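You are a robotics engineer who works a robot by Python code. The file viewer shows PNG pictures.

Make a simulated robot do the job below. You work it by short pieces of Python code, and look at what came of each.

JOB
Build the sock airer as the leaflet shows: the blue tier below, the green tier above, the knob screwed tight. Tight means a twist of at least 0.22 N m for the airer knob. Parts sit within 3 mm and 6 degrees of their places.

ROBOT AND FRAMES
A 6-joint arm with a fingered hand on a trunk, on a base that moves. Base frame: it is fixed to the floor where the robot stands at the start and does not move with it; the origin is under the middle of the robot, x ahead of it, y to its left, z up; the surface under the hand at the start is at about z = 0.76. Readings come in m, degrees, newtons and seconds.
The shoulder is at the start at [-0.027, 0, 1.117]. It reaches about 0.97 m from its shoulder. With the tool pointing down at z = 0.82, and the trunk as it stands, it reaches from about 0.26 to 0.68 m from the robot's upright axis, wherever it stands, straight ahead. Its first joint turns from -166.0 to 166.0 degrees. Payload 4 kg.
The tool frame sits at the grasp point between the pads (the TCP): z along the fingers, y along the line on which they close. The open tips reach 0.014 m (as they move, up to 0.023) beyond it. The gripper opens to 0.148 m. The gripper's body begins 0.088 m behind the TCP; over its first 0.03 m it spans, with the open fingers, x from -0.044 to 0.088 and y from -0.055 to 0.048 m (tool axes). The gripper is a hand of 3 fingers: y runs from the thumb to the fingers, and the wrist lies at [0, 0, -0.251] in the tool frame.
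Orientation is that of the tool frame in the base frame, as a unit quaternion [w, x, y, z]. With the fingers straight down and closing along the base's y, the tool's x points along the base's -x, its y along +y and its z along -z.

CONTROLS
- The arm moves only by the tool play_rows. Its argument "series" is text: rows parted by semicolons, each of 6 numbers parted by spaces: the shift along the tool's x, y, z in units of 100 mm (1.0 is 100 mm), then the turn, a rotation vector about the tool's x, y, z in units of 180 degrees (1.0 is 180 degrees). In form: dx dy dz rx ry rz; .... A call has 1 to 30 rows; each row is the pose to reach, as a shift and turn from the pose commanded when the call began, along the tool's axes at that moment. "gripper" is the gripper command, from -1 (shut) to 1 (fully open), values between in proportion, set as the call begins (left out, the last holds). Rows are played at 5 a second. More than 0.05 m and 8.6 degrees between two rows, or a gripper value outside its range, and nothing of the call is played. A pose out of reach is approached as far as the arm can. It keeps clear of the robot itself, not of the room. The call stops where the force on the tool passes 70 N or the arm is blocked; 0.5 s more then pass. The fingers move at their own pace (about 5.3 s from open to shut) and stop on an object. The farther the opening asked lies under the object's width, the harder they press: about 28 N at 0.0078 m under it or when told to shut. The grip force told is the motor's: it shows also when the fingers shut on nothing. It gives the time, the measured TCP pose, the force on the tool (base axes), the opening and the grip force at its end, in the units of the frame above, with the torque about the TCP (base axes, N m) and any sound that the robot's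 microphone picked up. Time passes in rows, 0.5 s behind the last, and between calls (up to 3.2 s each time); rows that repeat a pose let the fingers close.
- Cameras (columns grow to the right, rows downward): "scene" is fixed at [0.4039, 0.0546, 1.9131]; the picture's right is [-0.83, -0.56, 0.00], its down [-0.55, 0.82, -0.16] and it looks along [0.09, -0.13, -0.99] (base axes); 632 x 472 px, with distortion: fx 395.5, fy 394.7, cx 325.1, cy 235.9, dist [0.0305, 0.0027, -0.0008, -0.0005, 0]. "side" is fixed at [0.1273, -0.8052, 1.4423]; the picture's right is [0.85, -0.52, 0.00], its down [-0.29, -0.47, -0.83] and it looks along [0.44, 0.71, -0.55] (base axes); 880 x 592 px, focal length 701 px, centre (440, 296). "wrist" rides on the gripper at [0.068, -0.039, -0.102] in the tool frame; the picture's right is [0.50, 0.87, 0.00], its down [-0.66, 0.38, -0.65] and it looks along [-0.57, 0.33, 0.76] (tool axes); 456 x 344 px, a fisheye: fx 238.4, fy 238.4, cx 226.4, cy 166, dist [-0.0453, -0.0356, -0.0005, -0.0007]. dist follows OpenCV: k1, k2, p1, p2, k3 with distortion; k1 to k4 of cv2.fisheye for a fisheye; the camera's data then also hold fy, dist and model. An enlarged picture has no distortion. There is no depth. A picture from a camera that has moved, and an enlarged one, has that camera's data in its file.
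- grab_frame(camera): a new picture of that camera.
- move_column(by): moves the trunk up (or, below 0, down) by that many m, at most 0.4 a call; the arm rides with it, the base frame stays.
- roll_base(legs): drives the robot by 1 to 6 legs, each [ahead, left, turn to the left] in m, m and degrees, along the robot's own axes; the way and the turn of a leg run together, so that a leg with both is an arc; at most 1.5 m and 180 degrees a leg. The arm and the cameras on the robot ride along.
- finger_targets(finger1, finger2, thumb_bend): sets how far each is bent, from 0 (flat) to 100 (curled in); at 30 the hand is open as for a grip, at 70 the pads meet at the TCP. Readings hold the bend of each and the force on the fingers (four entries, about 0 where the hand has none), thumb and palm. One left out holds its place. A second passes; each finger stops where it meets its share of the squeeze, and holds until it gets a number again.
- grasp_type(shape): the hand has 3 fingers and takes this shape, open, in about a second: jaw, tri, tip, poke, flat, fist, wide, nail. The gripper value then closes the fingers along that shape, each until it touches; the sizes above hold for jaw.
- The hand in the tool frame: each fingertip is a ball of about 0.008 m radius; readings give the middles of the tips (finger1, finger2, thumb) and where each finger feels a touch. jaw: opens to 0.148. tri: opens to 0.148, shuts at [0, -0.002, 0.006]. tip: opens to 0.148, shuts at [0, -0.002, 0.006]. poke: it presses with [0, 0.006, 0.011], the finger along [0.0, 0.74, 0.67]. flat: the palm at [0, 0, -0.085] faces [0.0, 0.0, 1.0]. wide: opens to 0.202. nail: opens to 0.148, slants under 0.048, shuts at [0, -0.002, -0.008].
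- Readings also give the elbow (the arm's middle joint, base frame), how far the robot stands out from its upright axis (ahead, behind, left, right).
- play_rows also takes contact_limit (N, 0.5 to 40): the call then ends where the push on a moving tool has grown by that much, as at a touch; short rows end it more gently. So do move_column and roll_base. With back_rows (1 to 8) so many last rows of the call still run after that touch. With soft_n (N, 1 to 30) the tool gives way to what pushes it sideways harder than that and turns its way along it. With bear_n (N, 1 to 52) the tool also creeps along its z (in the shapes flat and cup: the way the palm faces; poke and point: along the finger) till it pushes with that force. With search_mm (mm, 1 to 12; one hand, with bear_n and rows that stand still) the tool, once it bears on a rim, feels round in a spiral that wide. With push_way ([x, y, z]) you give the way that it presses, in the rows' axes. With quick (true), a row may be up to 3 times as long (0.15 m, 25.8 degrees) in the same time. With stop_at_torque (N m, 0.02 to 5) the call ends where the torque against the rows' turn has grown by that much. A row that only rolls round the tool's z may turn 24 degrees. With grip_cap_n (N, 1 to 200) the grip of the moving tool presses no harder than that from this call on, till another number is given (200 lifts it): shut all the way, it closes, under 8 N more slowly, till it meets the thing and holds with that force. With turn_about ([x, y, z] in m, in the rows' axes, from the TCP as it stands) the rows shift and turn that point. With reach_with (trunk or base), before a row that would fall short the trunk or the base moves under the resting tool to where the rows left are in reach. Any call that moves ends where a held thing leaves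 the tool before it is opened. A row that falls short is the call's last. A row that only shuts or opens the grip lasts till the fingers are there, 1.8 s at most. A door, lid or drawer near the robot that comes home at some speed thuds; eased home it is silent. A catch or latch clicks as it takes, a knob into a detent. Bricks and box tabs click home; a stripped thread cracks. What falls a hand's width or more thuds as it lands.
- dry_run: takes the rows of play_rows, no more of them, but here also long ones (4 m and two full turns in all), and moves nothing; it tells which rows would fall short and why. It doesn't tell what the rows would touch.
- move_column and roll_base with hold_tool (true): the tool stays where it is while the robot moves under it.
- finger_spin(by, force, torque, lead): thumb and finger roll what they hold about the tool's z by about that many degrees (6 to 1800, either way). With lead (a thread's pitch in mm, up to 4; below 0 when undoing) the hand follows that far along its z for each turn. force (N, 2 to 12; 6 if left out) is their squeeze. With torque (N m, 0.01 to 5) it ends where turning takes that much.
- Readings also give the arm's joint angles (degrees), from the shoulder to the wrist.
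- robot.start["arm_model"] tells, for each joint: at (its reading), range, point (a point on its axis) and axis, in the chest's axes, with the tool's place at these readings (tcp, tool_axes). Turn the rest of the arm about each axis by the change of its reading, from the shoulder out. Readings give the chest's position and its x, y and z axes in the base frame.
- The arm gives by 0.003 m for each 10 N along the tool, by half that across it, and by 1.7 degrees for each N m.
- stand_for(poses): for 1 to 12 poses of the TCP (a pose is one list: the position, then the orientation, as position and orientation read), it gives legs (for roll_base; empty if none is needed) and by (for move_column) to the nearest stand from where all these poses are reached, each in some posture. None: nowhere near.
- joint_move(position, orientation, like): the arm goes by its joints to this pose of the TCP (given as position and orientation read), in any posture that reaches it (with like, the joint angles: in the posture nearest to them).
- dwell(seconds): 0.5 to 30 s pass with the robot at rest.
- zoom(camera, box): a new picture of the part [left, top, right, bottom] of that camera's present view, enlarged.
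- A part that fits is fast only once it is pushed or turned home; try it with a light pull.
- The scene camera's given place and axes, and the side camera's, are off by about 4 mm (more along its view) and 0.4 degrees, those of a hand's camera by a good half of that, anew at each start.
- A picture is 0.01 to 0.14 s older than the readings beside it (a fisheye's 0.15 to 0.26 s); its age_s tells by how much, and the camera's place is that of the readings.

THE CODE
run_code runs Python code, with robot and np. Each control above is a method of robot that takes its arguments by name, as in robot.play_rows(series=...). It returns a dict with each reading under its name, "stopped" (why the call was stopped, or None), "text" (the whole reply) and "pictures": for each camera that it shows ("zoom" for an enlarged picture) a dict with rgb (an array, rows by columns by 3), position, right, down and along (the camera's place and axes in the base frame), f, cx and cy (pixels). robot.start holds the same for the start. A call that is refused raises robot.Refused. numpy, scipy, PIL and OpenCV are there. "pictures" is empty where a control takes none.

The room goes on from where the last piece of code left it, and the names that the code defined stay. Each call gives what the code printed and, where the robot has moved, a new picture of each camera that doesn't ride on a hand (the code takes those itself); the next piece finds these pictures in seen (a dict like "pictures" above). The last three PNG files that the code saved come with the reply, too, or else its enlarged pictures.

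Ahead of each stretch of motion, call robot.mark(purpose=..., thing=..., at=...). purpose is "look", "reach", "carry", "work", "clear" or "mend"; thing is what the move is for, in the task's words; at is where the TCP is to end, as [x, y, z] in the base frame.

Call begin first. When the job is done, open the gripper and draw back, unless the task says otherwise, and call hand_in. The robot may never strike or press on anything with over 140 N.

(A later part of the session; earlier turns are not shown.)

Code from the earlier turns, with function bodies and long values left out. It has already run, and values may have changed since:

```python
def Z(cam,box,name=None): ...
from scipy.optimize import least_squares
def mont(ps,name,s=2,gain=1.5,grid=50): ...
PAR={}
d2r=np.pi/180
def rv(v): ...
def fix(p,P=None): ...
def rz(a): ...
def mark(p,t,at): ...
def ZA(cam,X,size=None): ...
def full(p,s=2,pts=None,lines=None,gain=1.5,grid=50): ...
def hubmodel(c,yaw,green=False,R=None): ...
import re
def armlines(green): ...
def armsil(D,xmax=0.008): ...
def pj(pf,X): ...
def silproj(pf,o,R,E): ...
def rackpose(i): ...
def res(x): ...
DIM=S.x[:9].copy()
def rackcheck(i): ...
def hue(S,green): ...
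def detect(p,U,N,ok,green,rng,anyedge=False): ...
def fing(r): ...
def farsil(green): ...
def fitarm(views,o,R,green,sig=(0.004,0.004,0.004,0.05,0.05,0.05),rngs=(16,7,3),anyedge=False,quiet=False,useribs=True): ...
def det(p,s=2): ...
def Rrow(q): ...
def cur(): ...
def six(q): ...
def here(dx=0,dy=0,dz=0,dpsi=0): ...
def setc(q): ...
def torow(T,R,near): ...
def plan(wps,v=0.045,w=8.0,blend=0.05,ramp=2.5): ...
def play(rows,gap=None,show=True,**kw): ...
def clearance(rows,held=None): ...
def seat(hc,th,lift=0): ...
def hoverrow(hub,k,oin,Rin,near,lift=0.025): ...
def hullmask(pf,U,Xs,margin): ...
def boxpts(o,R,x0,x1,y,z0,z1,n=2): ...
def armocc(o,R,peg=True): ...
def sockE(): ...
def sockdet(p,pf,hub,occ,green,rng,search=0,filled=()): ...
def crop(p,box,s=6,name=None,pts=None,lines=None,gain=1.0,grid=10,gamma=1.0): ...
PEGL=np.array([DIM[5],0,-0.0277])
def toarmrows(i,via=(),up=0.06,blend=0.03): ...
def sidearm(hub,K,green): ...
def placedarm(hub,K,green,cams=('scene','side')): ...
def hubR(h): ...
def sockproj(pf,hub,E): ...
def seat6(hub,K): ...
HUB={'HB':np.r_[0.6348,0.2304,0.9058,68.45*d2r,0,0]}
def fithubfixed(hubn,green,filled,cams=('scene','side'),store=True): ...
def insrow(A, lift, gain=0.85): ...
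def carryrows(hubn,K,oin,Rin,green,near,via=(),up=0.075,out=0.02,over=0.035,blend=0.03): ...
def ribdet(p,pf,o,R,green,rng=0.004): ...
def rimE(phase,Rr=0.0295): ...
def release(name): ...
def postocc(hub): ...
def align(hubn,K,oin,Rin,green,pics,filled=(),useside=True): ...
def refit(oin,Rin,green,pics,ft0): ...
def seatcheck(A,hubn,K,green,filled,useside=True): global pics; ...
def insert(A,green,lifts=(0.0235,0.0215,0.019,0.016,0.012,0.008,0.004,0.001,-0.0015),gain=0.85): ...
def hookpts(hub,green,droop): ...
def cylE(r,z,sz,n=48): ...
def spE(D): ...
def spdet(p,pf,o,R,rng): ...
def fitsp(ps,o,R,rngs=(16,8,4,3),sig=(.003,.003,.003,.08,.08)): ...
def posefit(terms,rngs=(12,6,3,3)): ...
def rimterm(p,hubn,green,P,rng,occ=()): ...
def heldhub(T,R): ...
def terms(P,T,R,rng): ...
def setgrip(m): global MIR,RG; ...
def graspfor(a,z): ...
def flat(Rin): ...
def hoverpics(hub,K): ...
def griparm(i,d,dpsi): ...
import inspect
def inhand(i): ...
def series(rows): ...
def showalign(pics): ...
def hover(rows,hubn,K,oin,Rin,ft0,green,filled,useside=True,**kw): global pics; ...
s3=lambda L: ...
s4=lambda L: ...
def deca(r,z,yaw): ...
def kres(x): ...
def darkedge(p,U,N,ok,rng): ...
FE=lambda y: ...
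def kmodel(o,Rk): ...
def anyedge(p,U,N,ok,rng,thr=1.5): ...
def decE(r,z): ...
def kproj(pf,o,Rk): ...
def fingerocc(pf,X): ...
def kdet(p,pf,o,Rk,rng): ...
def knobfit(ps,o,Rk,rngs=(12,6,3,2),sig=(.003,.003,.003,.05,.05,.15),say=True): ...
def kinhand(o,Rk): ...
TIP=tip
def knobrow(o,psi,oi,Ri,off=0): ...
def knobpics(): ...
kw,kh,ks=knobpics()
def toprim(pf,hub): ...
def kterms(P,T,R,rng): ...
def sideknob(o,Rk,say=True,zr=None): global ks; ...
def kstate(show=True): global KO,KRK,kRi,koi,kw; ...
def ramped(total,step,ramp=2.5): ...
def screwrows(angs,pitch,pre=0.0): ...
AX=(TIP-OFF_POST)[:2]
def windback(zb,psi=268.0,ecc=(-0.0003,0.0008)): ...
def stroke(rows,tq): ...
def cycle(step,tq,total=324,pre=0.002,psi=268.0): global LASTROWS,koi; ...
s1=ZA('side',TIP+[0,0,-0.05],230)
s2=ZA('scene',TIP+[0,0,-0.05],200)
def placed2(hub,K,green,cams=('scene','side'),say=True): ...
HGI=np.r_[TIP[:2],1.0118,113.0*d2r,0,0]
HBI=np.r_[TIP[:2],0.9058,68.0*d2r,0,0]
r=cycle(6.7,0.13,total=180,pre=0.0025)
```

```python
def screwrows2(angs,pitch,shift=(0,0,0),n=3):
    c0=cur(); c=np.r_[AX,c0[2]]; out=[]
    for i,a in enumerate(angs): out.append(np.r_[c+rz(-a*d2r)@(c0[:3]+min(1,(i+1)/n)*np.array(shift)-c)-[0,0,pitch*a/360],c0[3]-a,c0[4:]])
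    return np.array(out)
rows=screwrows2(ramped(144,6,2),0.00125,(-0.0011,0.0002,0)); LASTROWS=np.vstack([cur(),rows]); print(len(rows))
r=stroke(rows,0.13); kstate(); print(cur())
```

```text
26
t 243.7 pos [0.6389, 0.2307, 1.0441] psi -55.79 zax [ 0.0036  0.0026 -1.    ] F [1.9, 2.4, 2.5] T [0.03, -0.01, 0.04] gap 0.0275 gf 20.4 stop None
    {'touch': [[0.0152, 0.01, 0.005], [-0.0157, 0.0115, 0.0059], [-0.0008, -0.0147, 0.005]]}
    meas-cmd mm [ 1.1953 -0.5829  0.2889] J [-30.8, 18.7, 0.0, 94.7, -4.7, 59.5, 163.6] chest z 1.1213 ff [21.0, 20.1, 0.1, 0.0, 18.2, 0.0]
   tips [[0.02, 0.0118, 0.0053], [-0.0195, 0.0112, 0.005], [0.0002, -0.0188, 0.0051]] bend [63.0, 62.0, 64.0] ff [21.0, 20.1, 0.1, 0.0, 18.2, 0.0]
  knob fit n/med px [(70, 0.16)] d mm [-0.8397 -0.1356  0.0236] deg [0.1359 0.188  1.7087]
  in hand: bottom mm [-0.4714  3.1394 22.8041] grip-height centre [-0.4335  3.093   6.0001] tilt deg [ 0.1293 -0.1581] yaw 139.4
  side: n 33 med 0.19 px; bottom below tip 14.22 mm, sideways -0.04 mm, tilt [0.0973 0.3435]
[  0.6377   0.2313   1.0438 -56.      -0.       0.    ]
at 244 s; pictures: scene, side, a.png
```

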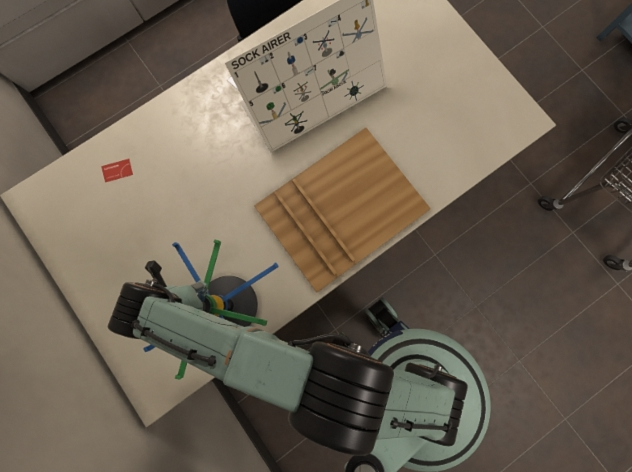

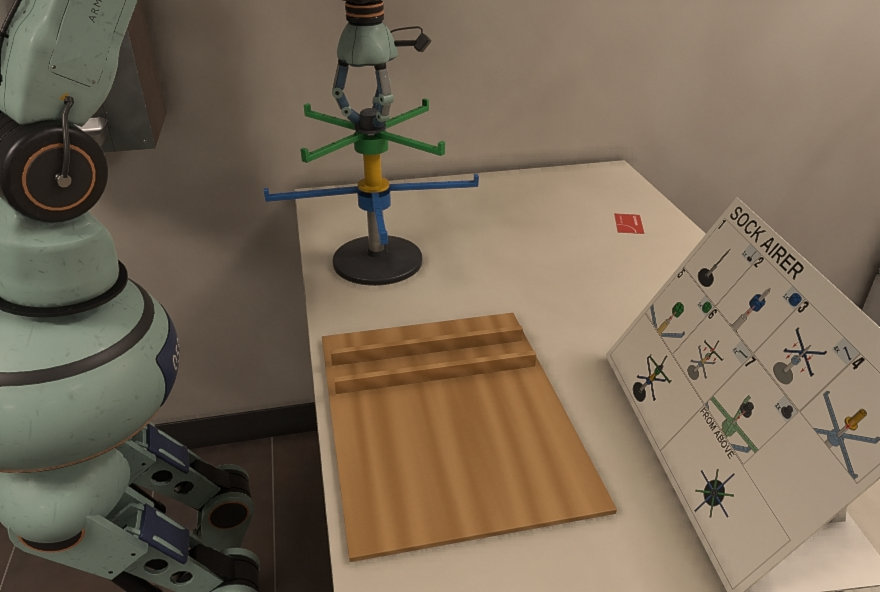

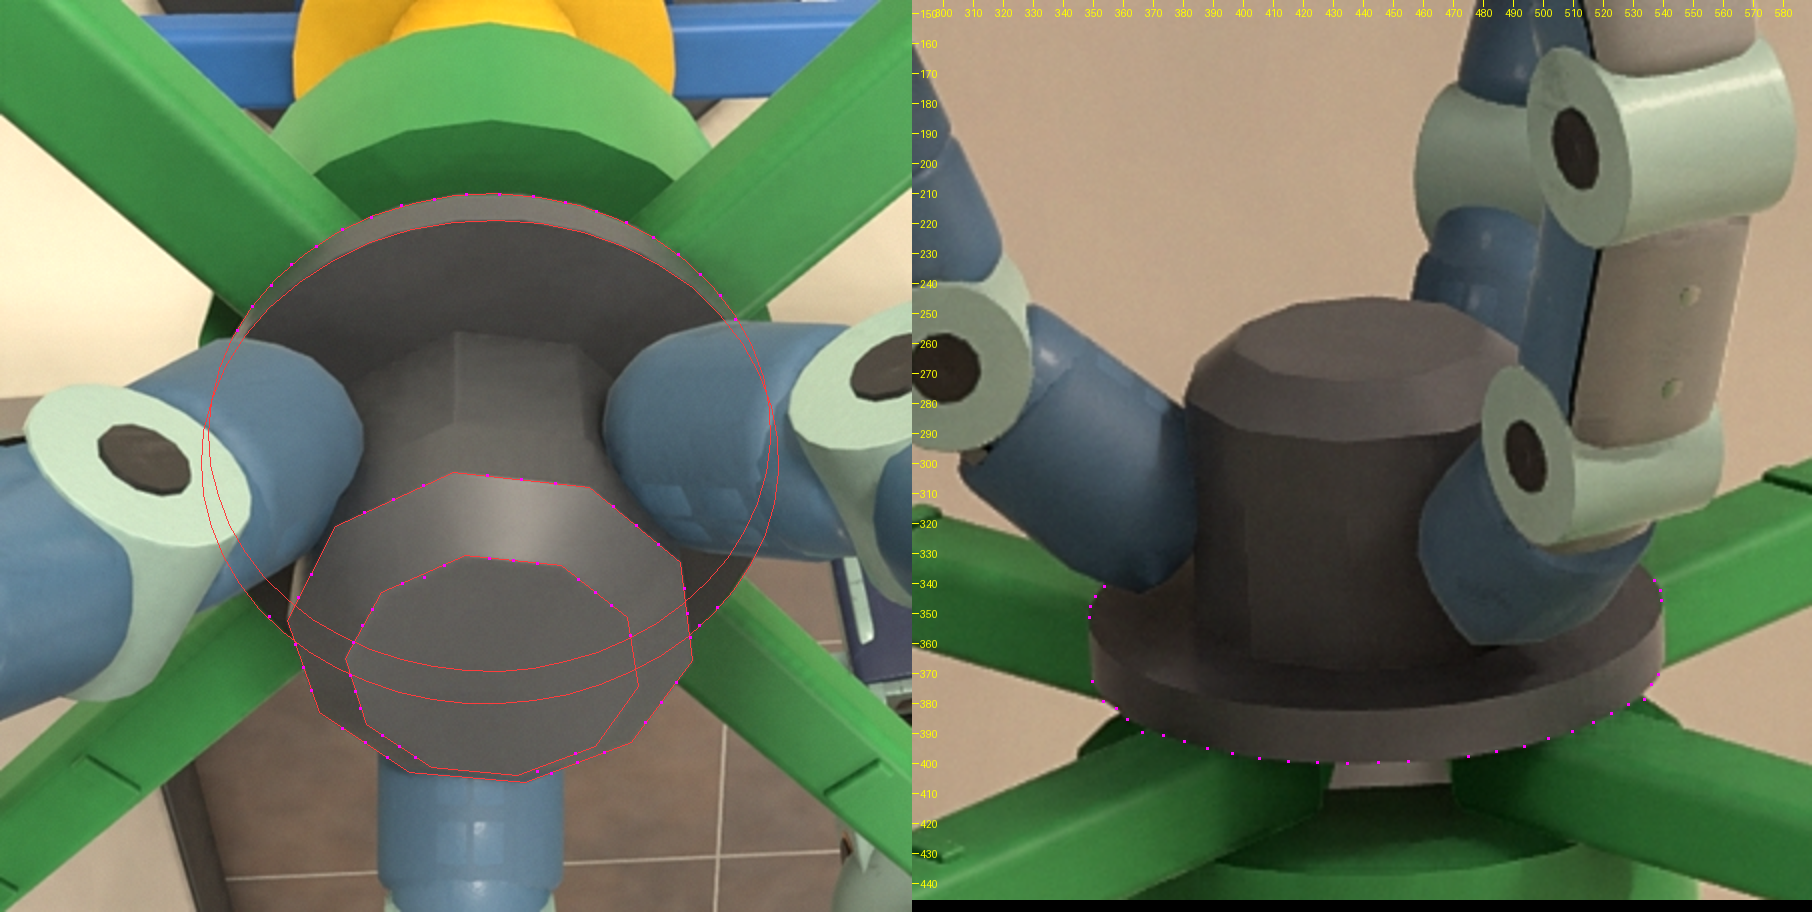

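```python
for K in (1,2): placed2(HGI,K,1)
placed2(HBI,3,0)
rows=windback(KO[2],272.0,(-0.0002,0.0014)); t=robot.dry_run(series=series(rows))['text']; assert t.startswith('every'),t
mark('work','knob',rows[-1,:3]); r=play(rows,gap=0.045); assert not r['stopped'] and max(r['finger forces'])<0.6
koi=np.array([-0.0001,0.0018,0.0232]); kRi=rz(143.4*d2r)@np.diag([1,-1,-1.])
rows=np.vstack([cur(),screwrows2(ramped(170,6.3,2),0.00125,(0.0003,0,-0.0028),2)]); print(len(rows)); LASTROWS=rows
mark('work','knob',rows[-1,:3]); r=play(rows,gap=0.0,stop_at_torque=0.16); fing(r)
print(r['text'][600:]); kstate(); print(cur())
```

```text
green  203 n [72, 76] peg across/up mm [-1.27  0.25] droop, yaw [ 0.21 -2.01] med 0.44
green  293 n [73, 77] peg across/up mm [-0.97  0.27] droop, yaw [ 0.27 -1.98] med 0.17
blue   338 n [63, 80] peg across/up mm [-0.75  0.29] droop, yaw [ 1.46 -0.44] med 0.20
t 248.2 pos [0.638, 0.2284, 1.0467] psi -87.57 zax [-0.0042 -0.0015 -1.    ] F [1.0, 0.3, -0.5] T [0.02, 0.0, 0.0] gap 0.0464 gf 0.0 stop None
    meas-cmd mm [ 0.8356 -1.4932  0.4193] J [-30.7, 18.8, 0.0, 94.3, -4.8, 60.3, -164.8] chest z 1.1213 ff [0.1, 0.0, 0.0, 0.0, 0.0, 0.0]
30
t 256.2 pos [0.6341, 0.2292, 1.044] psi 102.66 zax [-0.0003  0.0028 -1.    ] F [-3.2, 1.1, 5.4] T [-0.01, 0.07, 0.14] gap 0.0303 gf 20.1 stop None
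    {'touch': [[0.015, 0.0081, 0.0034], [-0.0157, 0.0093, 0.0042], [-0.0012, -0.0154, 0.0042]]}
    meas-cmd mm [ 0.0482 -0.6967  1.1096] J [-30.7, 18.4, 0.0, 95.3, -4.6, 59.4, 5.1] chest z 1.1213 ff [18.5, 18.7, 0.0, 0.0, 18.4, 0.1]
   tips [[0.0194, 0.0088, 0.0049], [-0.0206, 0.0102, 0.005], [-0.0001, -0.0202, 0.0051]] bend [63.0, 63.0, 62.0] ff [18.5, 18.7, 0.0, 0.0, 18.4, 0.1]
unk travel left (down, up): [-0.267, 0.05]
robot x, y, heading: [0.1611, 0.1013, -15.1]
stands out: [0.479, 0.284, 0.354, 0.26]
chest position: [0.1089, 0.1141, 1.1213]
chest axes: [[0.9557, -0.259, -0.1397], [0.2616, 0.9652, 0.0], [0.1348, -0.0365, 0.9902]]
  knob fit n/med px [(71, 0.11)] d mm [-0.4122 -0.4466  0.6277] deg [-0.0191 -0.0034  3.1073]
  in hand: bottom mm [-0.4519  1.2988 22.5718] grip-height centre [-0.446   1.3005  6.    ] tilt deg [0.0202 0.0058] yaw 140.3
  side: n 32 med 0.21 px; bottom below tip 14.66 mm, sideways 0.01 mm, tilt [0.0846 0.0921]
[  0.6341   0.2299   1.0429 102.      -0.       0.    ]
at 256 s; pictures: scene, side, a.png
```

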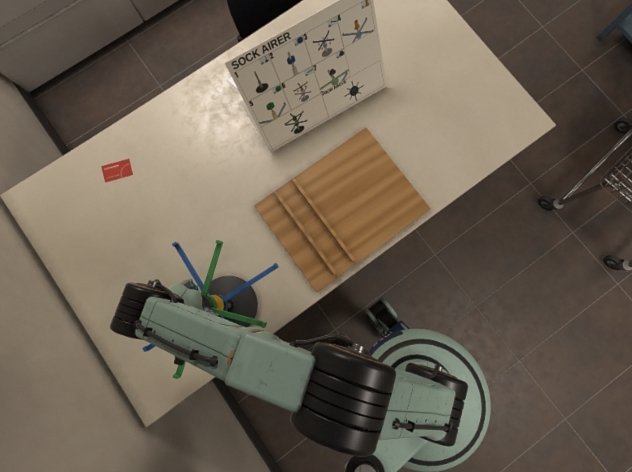

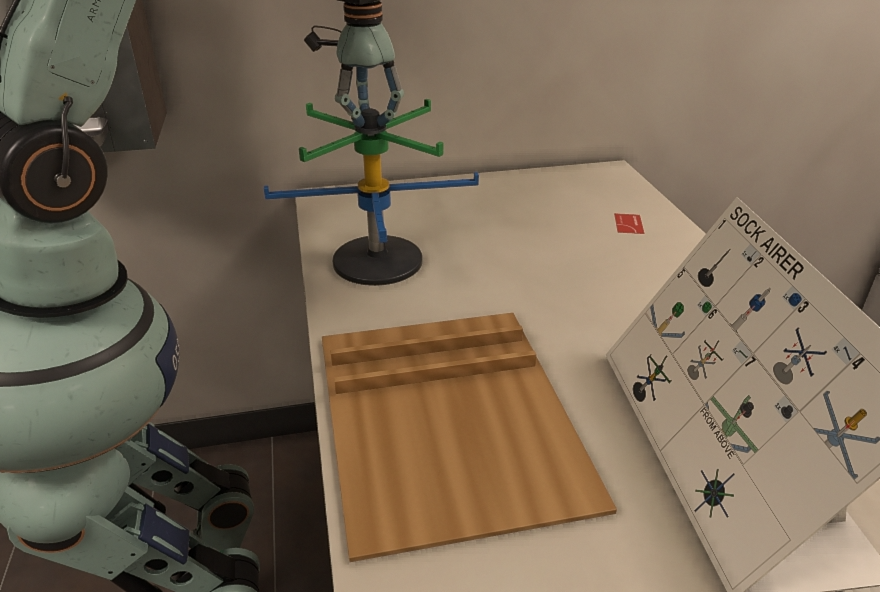

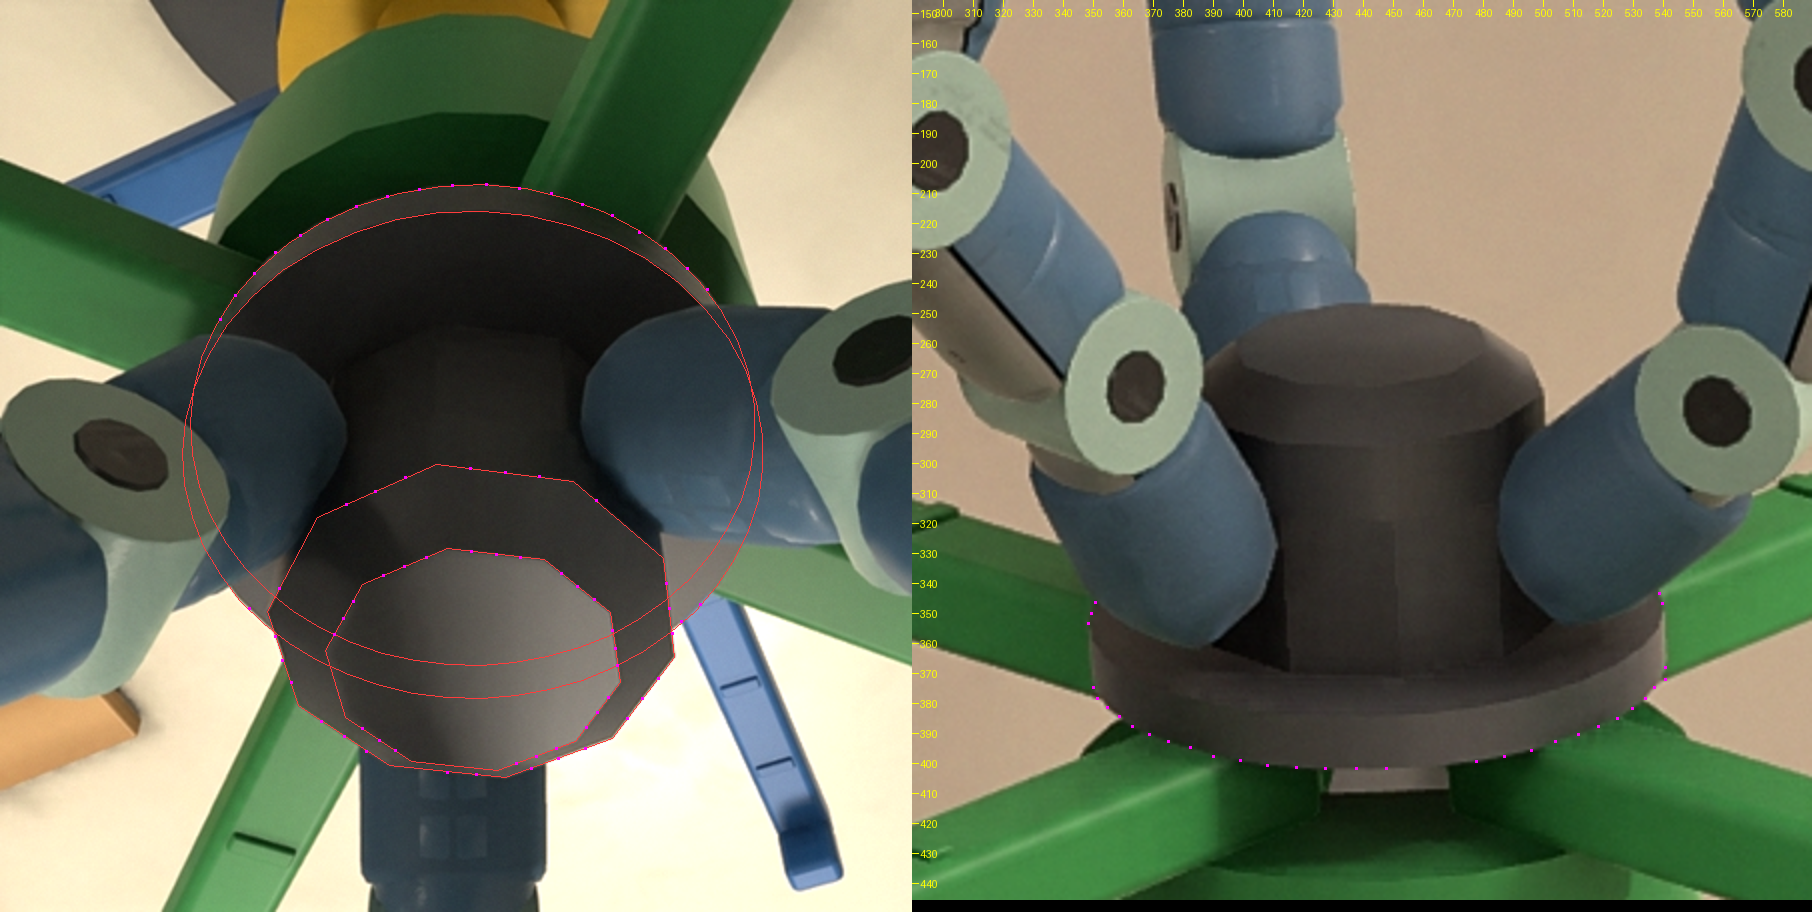

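```python
for K in range(4): placed2(HGI,K,1)
placed2(HBI,3,0); placed2(HBI,2,0,cams=('scene',))
s1=ZA('side',TIP+[0,0,-0.05],230); s2=ZA('scene',TIP+[0,0,-0.05],200)
mont([full(s1,s=1),full(s2,s=1)],'a.png')
```

```text
green  113 n [13, 77] peg across/up mm [-1.18  0.06] droop, yaw [ 0.16 -3.9 ] med 0.27
green  203 n [69, 77] peg across/up mm [-1.59 -0.19] droop, yaw [ 0.01 -3.83] med 0.44
green  293 n [76, 77] peg across/up mm [-1.53 -0.26] droop, yaw [-0.  -3.7] med 0.17
green   23 n [2, 66] peg across/up mm [ 7.12 -4.86] droop, yaw [ 0.63 -2.55] med 0.30
blue   338 n [72, 80] peg across/up mm [-0.79 -0.02] droop, yaw [ 0.08 -0.82] med 0.16
blue   248 n [80] peg across/up mm [-0.35  0.64] droop, yaw [-5.85 -1.8 ] med 0.25
at 256 s; pictures: a.png
```

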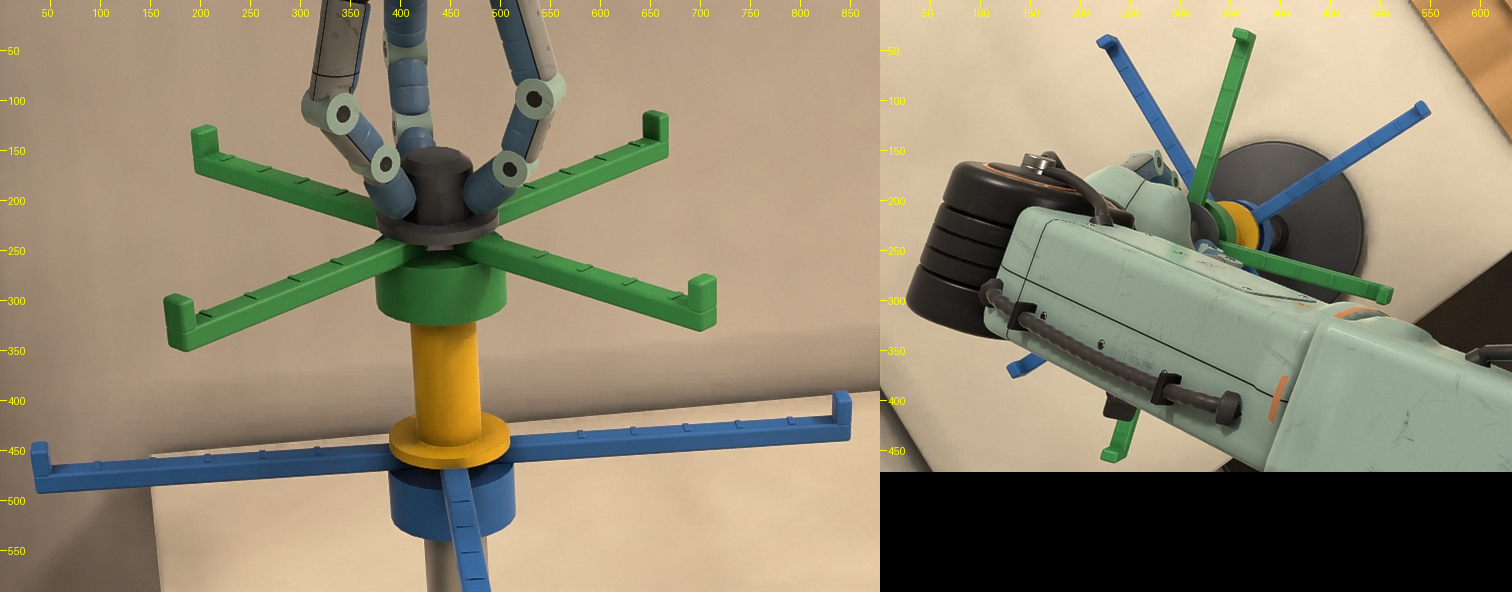

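```python
for k,v in PAR.items():
    if not re.match(r'p\d+$|arm\d',k): print(k,np.array(v))
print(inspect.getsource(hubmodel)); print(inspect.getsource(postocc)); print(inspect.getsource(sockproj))
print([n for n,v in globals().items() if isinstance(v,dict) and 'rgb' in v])
import os; fs=sorted(os.listdir('.'),key=lambda f:os.path.getmtime(f)); print(len(fs),fs[:12],fs[-12:])
```

```text
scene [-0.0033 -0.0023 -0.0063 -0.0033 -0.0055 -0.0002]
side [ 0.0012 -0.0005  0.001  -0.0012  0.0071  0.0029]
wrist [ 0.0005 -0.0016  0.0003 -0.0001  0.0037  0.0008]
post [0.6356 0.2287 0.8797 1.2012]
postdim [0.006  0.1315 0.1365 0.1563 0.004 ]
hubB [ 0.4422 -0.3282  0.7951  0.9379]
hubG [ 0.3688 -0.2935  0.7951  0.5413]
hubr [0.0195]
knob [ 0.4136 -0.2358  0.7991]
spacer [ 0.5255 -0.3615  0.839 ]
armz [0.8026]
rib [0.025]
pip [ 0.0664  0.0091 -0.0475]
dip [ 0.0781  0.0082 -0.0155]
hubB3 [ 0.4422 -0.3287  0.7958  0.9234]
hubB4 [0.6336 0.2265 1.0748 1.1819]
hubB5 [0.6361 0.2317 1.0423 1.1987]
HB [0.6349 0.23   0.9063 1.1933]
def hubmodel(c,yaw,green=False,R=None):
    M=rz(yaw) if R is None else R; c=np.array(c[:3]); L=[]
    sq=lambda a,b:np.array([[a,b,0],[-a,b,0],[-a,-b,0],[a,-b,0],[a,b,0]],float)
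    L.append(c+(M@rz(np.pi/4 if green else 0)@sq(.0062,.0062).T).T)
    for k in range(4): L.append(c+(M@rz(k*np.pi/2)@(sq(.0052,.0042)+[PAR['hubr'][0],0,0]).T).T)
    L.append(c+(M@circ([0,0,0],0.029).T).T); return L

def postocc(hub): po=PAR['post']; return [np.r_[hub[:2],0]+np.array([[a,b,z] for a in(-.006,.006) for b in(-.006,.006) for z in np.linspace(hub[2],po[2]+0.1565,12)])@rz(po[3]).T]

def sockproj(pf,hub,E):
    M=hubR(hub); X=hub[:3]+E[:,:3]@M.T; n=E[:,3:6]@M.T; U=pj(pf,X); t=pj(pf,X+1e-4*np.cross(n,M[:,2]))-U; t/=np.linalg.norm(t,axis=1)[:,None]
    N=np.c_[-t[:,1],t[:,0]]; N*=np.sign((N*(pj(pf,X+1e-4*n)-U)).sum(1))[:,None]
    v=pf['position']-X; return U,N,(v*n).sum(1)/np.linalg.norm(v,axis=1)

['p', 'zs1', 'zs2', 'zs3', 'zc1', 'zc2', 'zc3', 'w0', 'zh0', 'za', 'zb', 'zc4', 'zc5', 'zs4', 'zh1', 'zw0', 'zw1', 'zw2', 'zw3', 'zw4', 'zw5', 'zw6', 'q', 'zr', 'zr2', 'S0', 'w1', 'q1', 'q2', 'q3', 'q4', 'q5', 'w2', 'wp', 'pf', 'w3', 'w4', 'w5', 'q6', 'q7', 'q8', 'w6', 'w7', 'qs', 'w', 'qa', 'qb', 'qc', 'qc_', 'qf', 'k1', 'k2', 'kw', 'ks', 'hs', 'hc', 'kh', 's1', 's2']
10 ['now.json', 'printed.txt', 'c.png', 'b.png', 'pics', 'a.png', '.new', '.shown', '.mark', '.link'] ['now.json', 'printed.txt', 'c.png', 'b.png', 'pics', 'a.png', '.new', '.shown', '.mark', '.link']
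at 256 s; pictures: none, as the robot has not moved
```

```python
rows=screwrows2(ramped(60,2.2,1.5),0.00125,(-0.0005,0.0001,0)); LASTROWS=np.vstack([cur(),rows]); print(len(rows))
r=stroke(rows,0.16); print(r['text'][600:]); kstate(); print(cur())
for K in (1,2): placed2(HGI,K,1)
placed2(HBI,3,0)
```

```text
29
t 261.9 pos [0.6352, 0.2305, 1.0445] psi 72.34 zax [ 0.0032  0.0024 -1.    ] F [-0.2, -0.1, 1.1] T [0.04, 0.03, 0.26] gap 0.0302 gf 20.1 stop stopped in row 16: the torque grew by the amount asked; the commanded pose is now the measured one
    {'touch': [[0.0139, 0.0088, 0.0053], [-0.0157, 0.008, 0.0043], [-0.0009, -0.0155, 0.0043]], 'stopped in row 16': 'the torque grew by the amount asked; the commanded pose is now the measured one'}
    meas-cmd mm [0. 0. 0.] J [-30.9, 18.3, 0.0, 95.5, -4.8, 59.0, 35.6] chest z 1.1213 ff [18.6, 21.1, 0.1, 0.1, 16.9, 0.0]
   tips [[0.0189, 0.0104, 0.0049], [-0.0215, 0.0103, 0.0055], [-0.0001, -0.0202, 0.0051]] bend [63.0, 62.0, 62.0] ff [18.6, 21.1, 0.1, 0.1, 16.9, 0.0]
unk travel left (down, up): [-0.267, 0.05]
robot x, y, heading: [0.1611, 0.1013, -15.1]
stands out: [0.476, 0.283, 0.354, 0.26]
chest position: [0.1094, 0.1139, 1.1213]
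chest axes: [[0.9556, -0.259, -0.1402], [0.2616, 0.9652, 0.0], [0.1353, -0.0367, 0.9901]]
stopped in row 16: the torque grew by the amount asked; the commanded pose is now the measured one
  knob fit n/med px [(75, 0.14)] d mm [-0.0349 -0.435  -0.0892] deg [-0.0578  0.2283 -0.0278]
  in hand: bottom mm [-0.9164  1.3349 22.6591] grip-height centre [-0.8743  1.3946  6.0002] tilt deg [0.1448 0.2056] yaw 140.3
  side: n 33 med 0.18 px; bottom below tip 14.73 mm, sideways -0.00 mm, tilt [ 0.0724 -0.0127]
[ 0.6352  0.2305  1.0445 72.3413 -0.1353  0.1851]
green  203 n [73, 77] peg across/up mm [-1.78 -0.31] droop, yaw [-0.03 -4.13] med 0.43
green  293 n [74, 77] peg across/up mm [-1.7 -0.3] droop, yaw [-0.   -4.01] med 0.17
blue   338 n [63, 80] peg across/up mm [-0.85  0.01] droop, yaw [ 0.03 -0.79] med 0.19
at 262 s; pictures: scene, side, a.png
```

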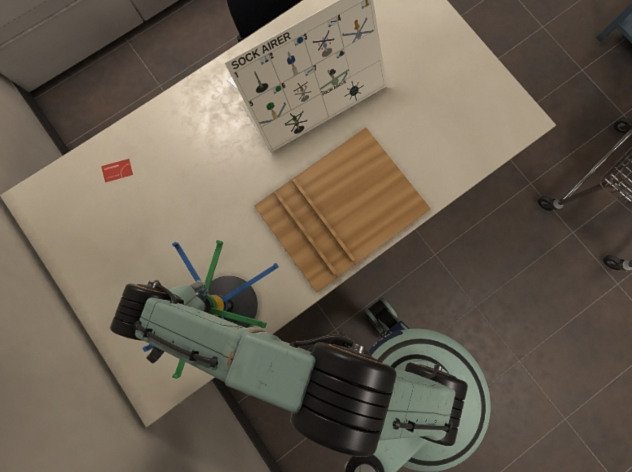

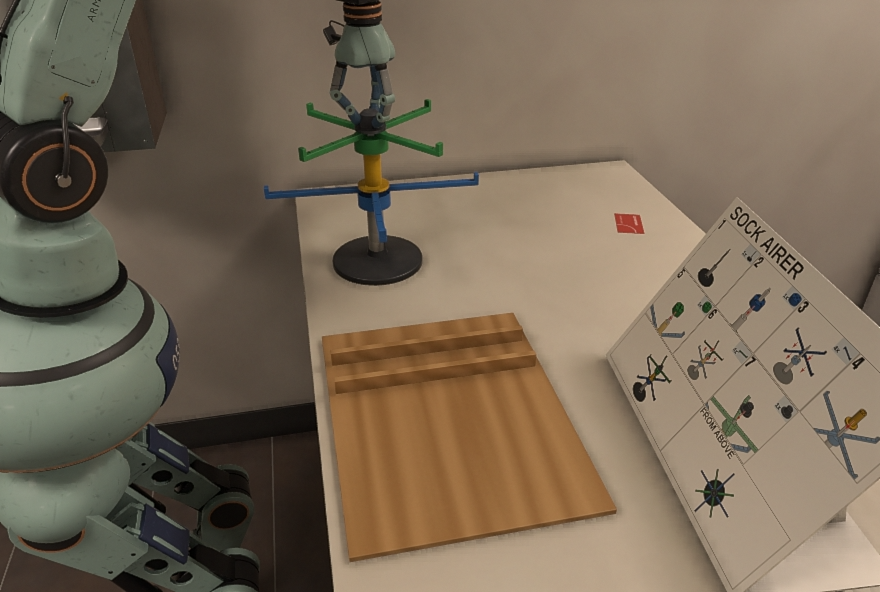

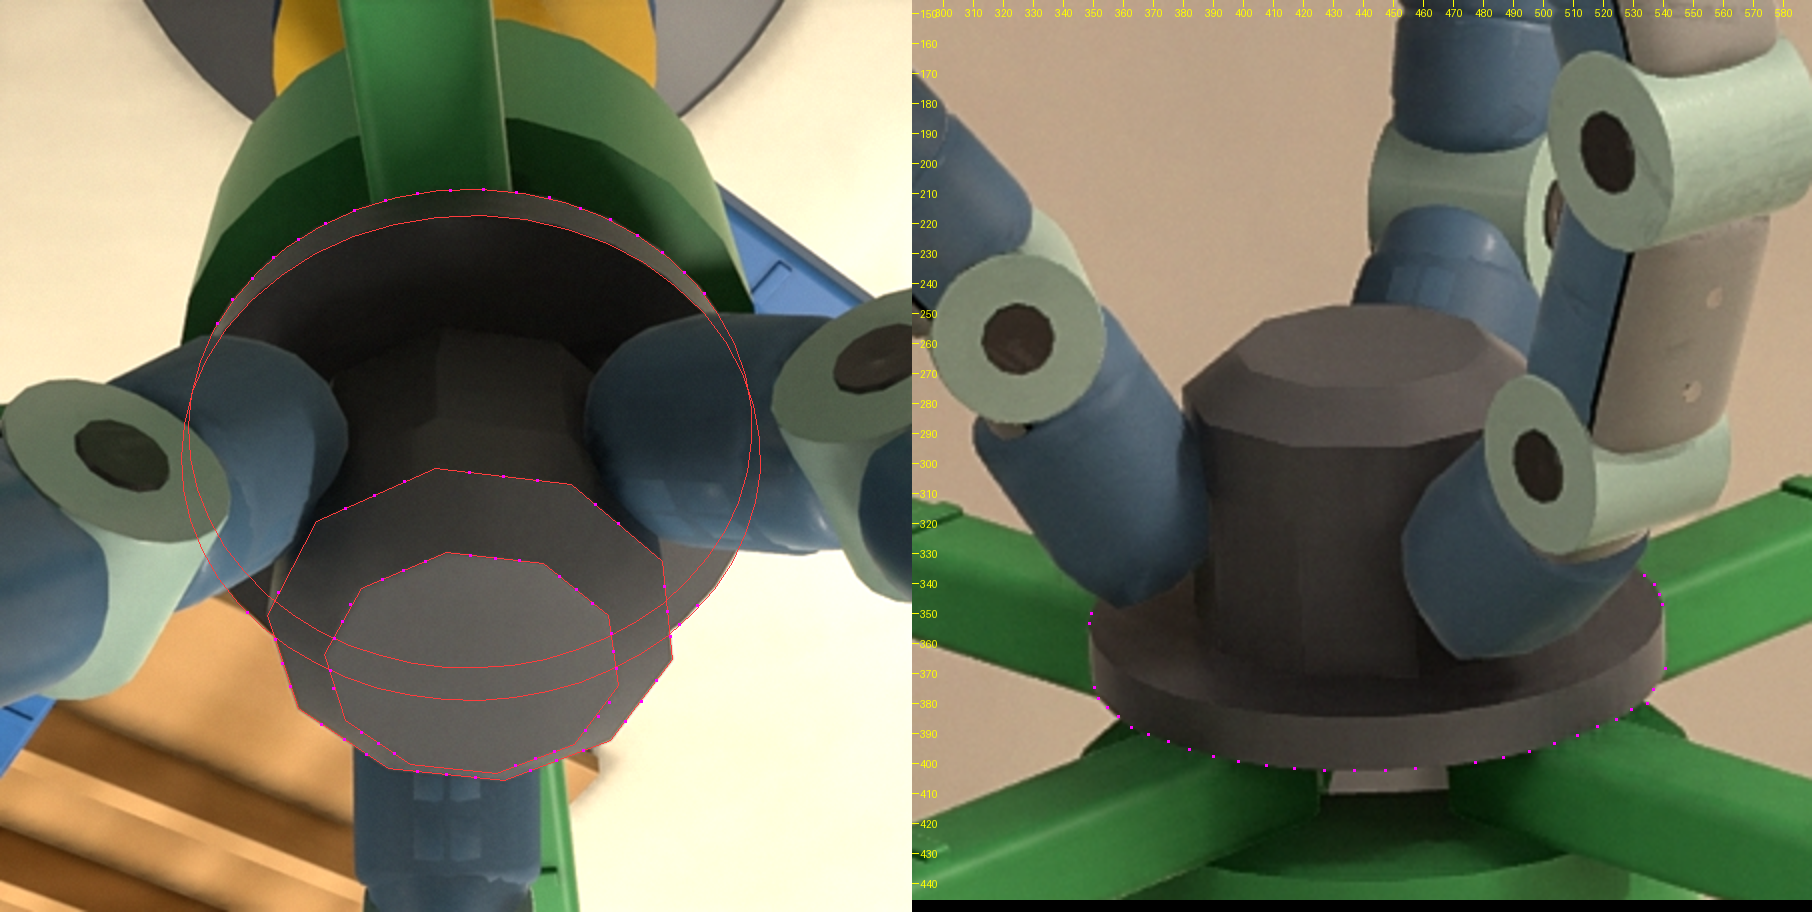

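```python
rows=screwrows(ramped(15,2.2,1.5),0.00125,0.0004); print(len(rows))
r=stroke(rows,0.17); print(r['text'][-300:]); kstate(False); print(cur())
for K in (1,2): placed2(HGI,K,1)
placed2(HBI,3,0)
mont([crop(ks,(290,146,590,446),3,gain=1.6)],'a.png')
```

```text
8
t 264.7 pos [0.6356, 0.2304, 1.0445] psi 57.74 zax [ 0.0043  0.0046 -1.    ] F [0.8, 0.5, -0.6] T [0.01, -0.03, 0.4] gap 0.0303 gf 19.7 stop None
    {'touch': [[0.015, 0.0075, 0.0049], [-0.0153, 0.008, 0.0038], [-0.0007, -0.0153, 0.0035]]}
    meas-cmd mm [ 0.0467 -0.3345  0.4521] J [-30.8, 18.3, 0.0, 95.5, -4.5, 59.0, 50.0] chest z 1.1213 ff [20.2, 19.2, 0.0, 0.0, 17.0, 0.1]
   tips [[0.0185, 0.0091, 0.0049], [-0.0203, 0.0099, 0.0055], [-0.0001, -0.0202, 0.0051]] bend [63.0, 63.0, 62.0] ff [20.2, 19.2, 0.0, 0.0, 17.0, 0.1]
ut the tool's z of: [120.0, -220.0]
trunk travel left (down, up): [-0.267, 0.05]
robot x, y, heading: [0.1611, 0.1013, -15.1]
stands out: [0.477, 0.283, 0.354, 0.26]
chest position: [0.1093, 0.1139, 1.1213]
chest axes: [[0.9557, -0.2591, -0.1401], [0.2616, 0.9652, 0.0001], [0.1352, -0.0367, 0.9901]]
  knob fit n/med px [(72, 0.17)] d mm [-0.0557  0.3525  0.1629] deg [-0.1243 -0.2375  2.8934]
  in hand: bottom mm [-0.6396  1.1783 22.4982] grip-height centre [-0.6045  1.1656  6.    ] tilt deg [ 0.1221 -0.0442] yaw 137.4
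  side: n 35 med 0.18 px; bottom below tip 14.87 mm, sideways 0.05 mm, tilt [0.1256 0.2748]
[ 0.6356  0.2307  1.044  57.3413 -0.1353  0.1851]
green  203 n [72, 77] peg across/up mm [-1.84 -0.34] droop, yaw [-0.04 -4.25] med 0.39
green  293 n [70, 77] peg across/up mm [-1.67 -0.36] droop, yaw [-0.03 -4.18] med 0.16
blue   338 n [67, 80] peg across/up mm [-0.81 -0.01] droop, yaw [ 0.04 -0.82] med 0.16
at 265 s; pictures: scene, side, a.png
```

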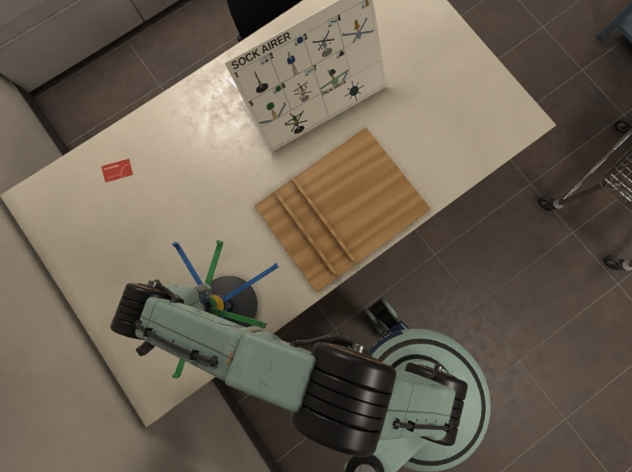

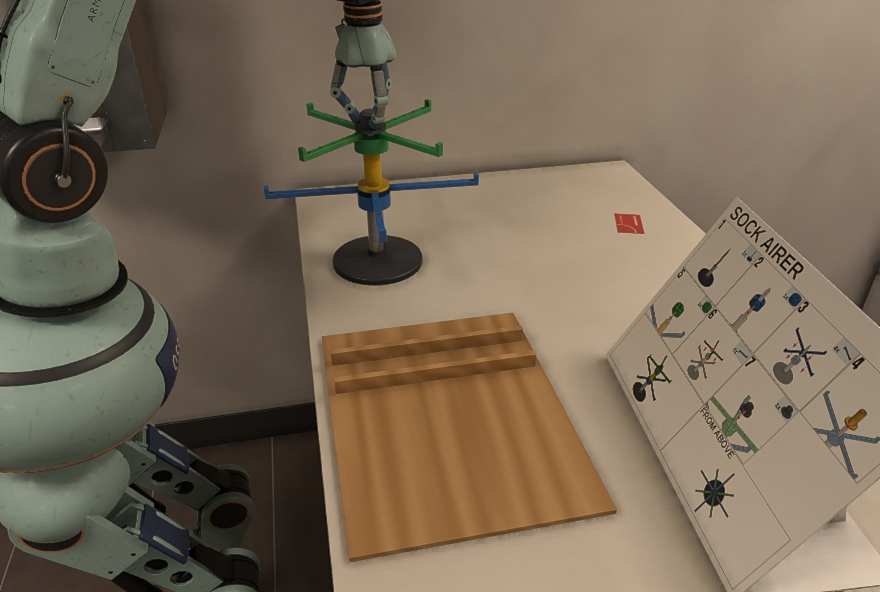

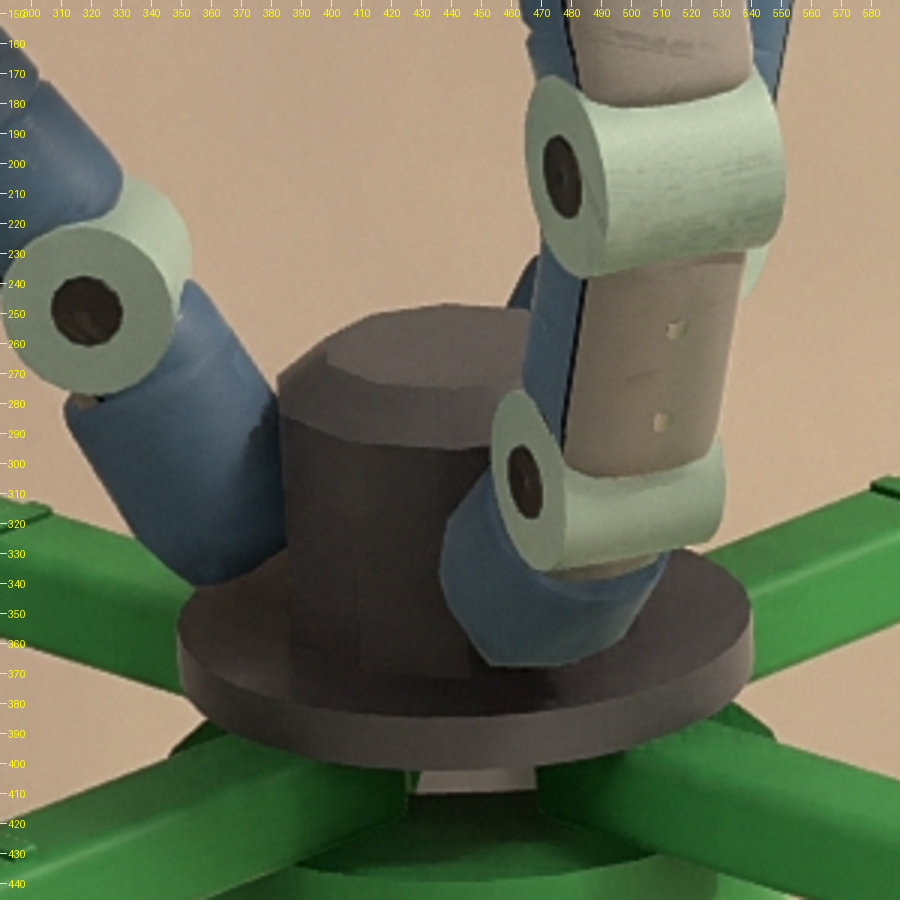

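```python
KYAW_T=np.arctan2(KRK[1,0],KRK[0,0]); KO_T=KO.copy()
c0=cur(); rel=np.array([here(dz=z) for z in (0.0004,0.001,0.003)])
setc(rel[-1]); rest=plan([here(dz=0.07),[0.53,-0.02,1.19,45]],blend=0.04); setc(c0)
rows=np.vstack([rel,rest]); print(rows)
t=robot.dry_run(series=series(rows))['text']; assert t.startswith('every'),t
mark('clear','knob',rows[-1,:3]); r=play(rows,gap=0.148); fing(r)
for K in range(4): placed2(HGI,K,1)
for K in (1,3): placed2(HBI,K,0)
ka,kb=ZA('side',TIP),ZA('scene',TIP); o,Rk=knobfit([ka,kb],KO_T,rz(KYAW_T),rngs=(4,3,2))
print('knob - tip mm',(o-TIP)*1e3,'turned since the grip deg %.2f'%((np.arctan2(Rk[1,0],Rk[0,0])-KYAW_T)/d2r))
s1=ZA('side',TIP+[0,0,-0.12],300); s2=ZA('scene',TIP+[0,0,-0.07],210)
hg=HGI.copy(); hg[3]-=4.3*d2r; hg[2]-=0.0003; hb=HBI.copy(); hb[3]-=0.9*d2r; LL=hookpts(hg,1,0)+hookpts(hb,0,0)
mont([full(s1,s=1),full(s2,s=2)],'a.png')
mont([full(s1,s=1,lines=[pj(fix(s1),l) for l in LL]),full(s2,s=2,lines=[pj(fix(s2),l) for l in LL])],'b.png')
mont([full(Z('scene',[222,0,392,150]),s=2),full(Z('side',[600,330,830,560]),s=1)],'c.png')
```

```text
[[ 0.6356  0.2307  1.0444 57.3413 -0.1353  0.1851]
 [ 0.6356  0.2307  1.045  57.3413 -0.1353  0.1851]
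 [ 0.6356  0.2307  1.047  57.3413 -0.1353  0.1851]
 [ 0.6356  0.2307  1.0608 57.3413 -0.1353  0.1851]
 [ 0.6354  0.2304  1.0883 57.326  -0.1351  0.1848]
 [ 0.6269  0.2101  1.121  56.3254 -0.1242  0.1698]
 [ 0.6117  0.174   1.1336 54.5484 -0.1047  0.1432]
 [ 0.5962  0.1373  1.1442 52.7419 -0.0849  0.1161]
 [ 0.5808  0.1006  1.1549 50.9355 -0.0651  0.089 ]
 [ 0.5653  0.0639  1.1656 49.129  -0.0453  0.0619]
 [ 0.5499  0.0272  1.1763 47.3226 -0.0255  0.0348]
 [ 0.5388  0.001   1.1839 46.0323 -0.0113  0.0155]
 [ 0.5322 -0.0148  1.1885 45.2581 -0.0028  0.0039]
 [ 0.53   -0.02    1.19   45.      0.      0.    ]]
t 269.4 pos [0.5257, -0.0199, 1.1887] psi 44.77 zax [ 0.0026 -0.0011 -1.    ] F [0.0, 0.1, 0.6] T [0.01, -0.01, 0.02] gap 0.1467 gf 0.1 stop None
    meas-cmd mm [-4.3  0.1 -1.3] J [3.2, -4.2, 0.0, 100.3, 0.4, 75.8, 26.8] chest z 1.1213 ff [0.0, 0.0, 0.1, 0.0, 0.0, 0.0]
   tips [[0.0713, 0.0423, 0.0059], [-0.0712, 0.0407, 0.0053], [-0.0004, -0.082, 0.0056]] bend [30.0, 30.0, 31.0] ff [0.0, 0.0, 0.1, 0.0, 0.0, 0.0]
green  113 n [80, 80] peg across/up mm [-1.77 -0.26] droop, yaw [-0.06 -4.  ] med 0.20
green  203 n [72, 77] peg across/up mm [-1.63 -0.21] droop, yaw [-0.01 -4.04] med 0.43
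green  293 n [76, 77] peg across/up mm [-1.55 -0.32] droop, yaw [ 0.08 -3.9 ] med 0.18
green   23 n [80, 80] peg across/up mm [-1.57 -0.35] droop, yaw [ 0.06 -3.94] med 0.22
blue   158 n [80, 80] peg across/up mm [-0.47 -0.13] droop, yaw [-0.04 -1.01] med 0.29
blue   338 n [72, 80] peg across/up mm [-0.77 -0.04] droop, yaw [ 0.02 -0.84] med 0.17
  knob fit n/med px [(88, 0.2), (102, 0.16)] d mm [0.0997 0.0725 0.0674] deg [0.0684 0.1305 0.5365]
knob - tip mm [  0.1018   0.0727 -14.8001] turned since the grip deg 0.54
Traceback (most recent call last):
  File "code115", line 14, in <module>
    mont([full(s1,s=1,lines=[pj(fix(s1),l) for l in LL]),full(s2,s=2,lines=[pj(fix(s2),l) for l in LL])],'b.png')
          ~~~~^^^^^^^^^^^^^^^^^^^^^^^^^^^^^^^^^^^^^^^^^^
  File "code19", line 25, in full
    return crop(p,(0,0,p['rgb'].shape[1],p['rgb'].shape[0]),s,pts=None if pts is None else proj(fix(p),pts),lines=None if lines is None else [proj(fix(p),L) for L in lines],gain=gain,grid=grid)
                                                                                                                                              ~~~~^^^^^^^^^^
  File "code5", line 21, in proj
    X=np.atleast_2d(np.array(X,float)); c=(X-np.array(p['position']))@axes(p).T
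                                           ~^~~~~~~~~~~~~~~~~~~~~~~~
ValueError: operands could not be broadcast together with shapes (5,2) (3,)
at 269 s; pictures: scene, side
```

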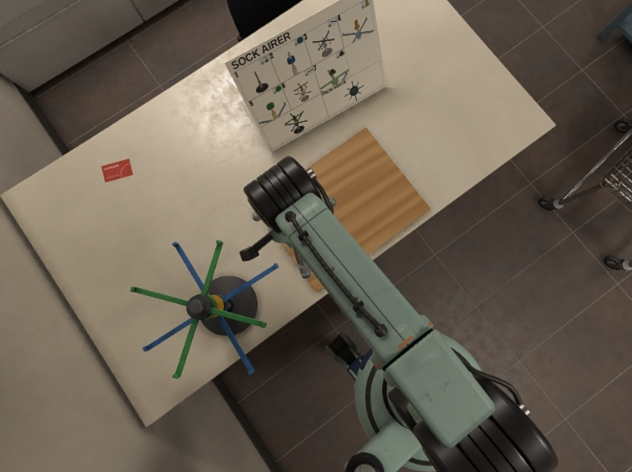

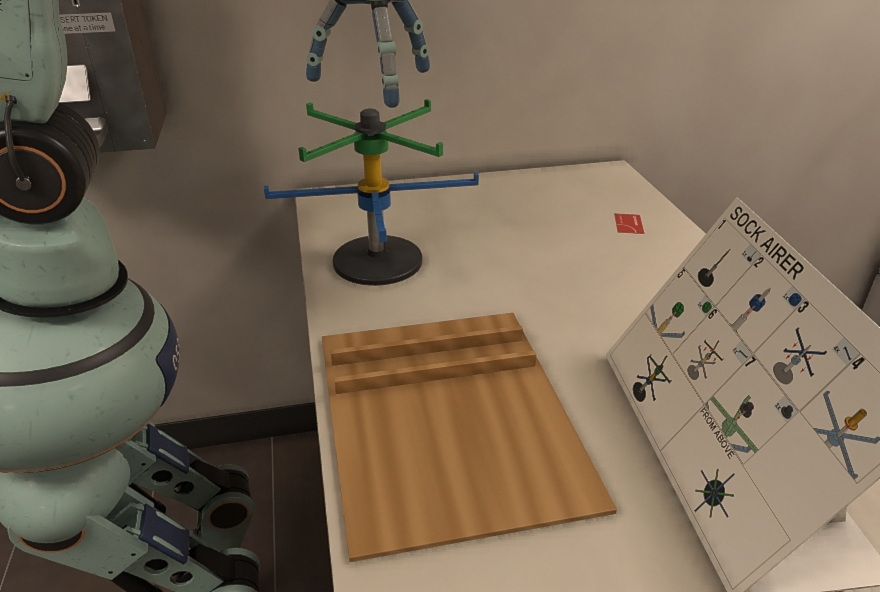

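```python
mont([full(s1,s=1,lines=LL),full(s2,s=2,lines=LL)],'b.png')
mont([full(Z('scene',[222,0,392,150]),s=2),full(s1,s=1)],'a.png')
```

```text
at 269 s; pictures: none, as the robot has not moved
```

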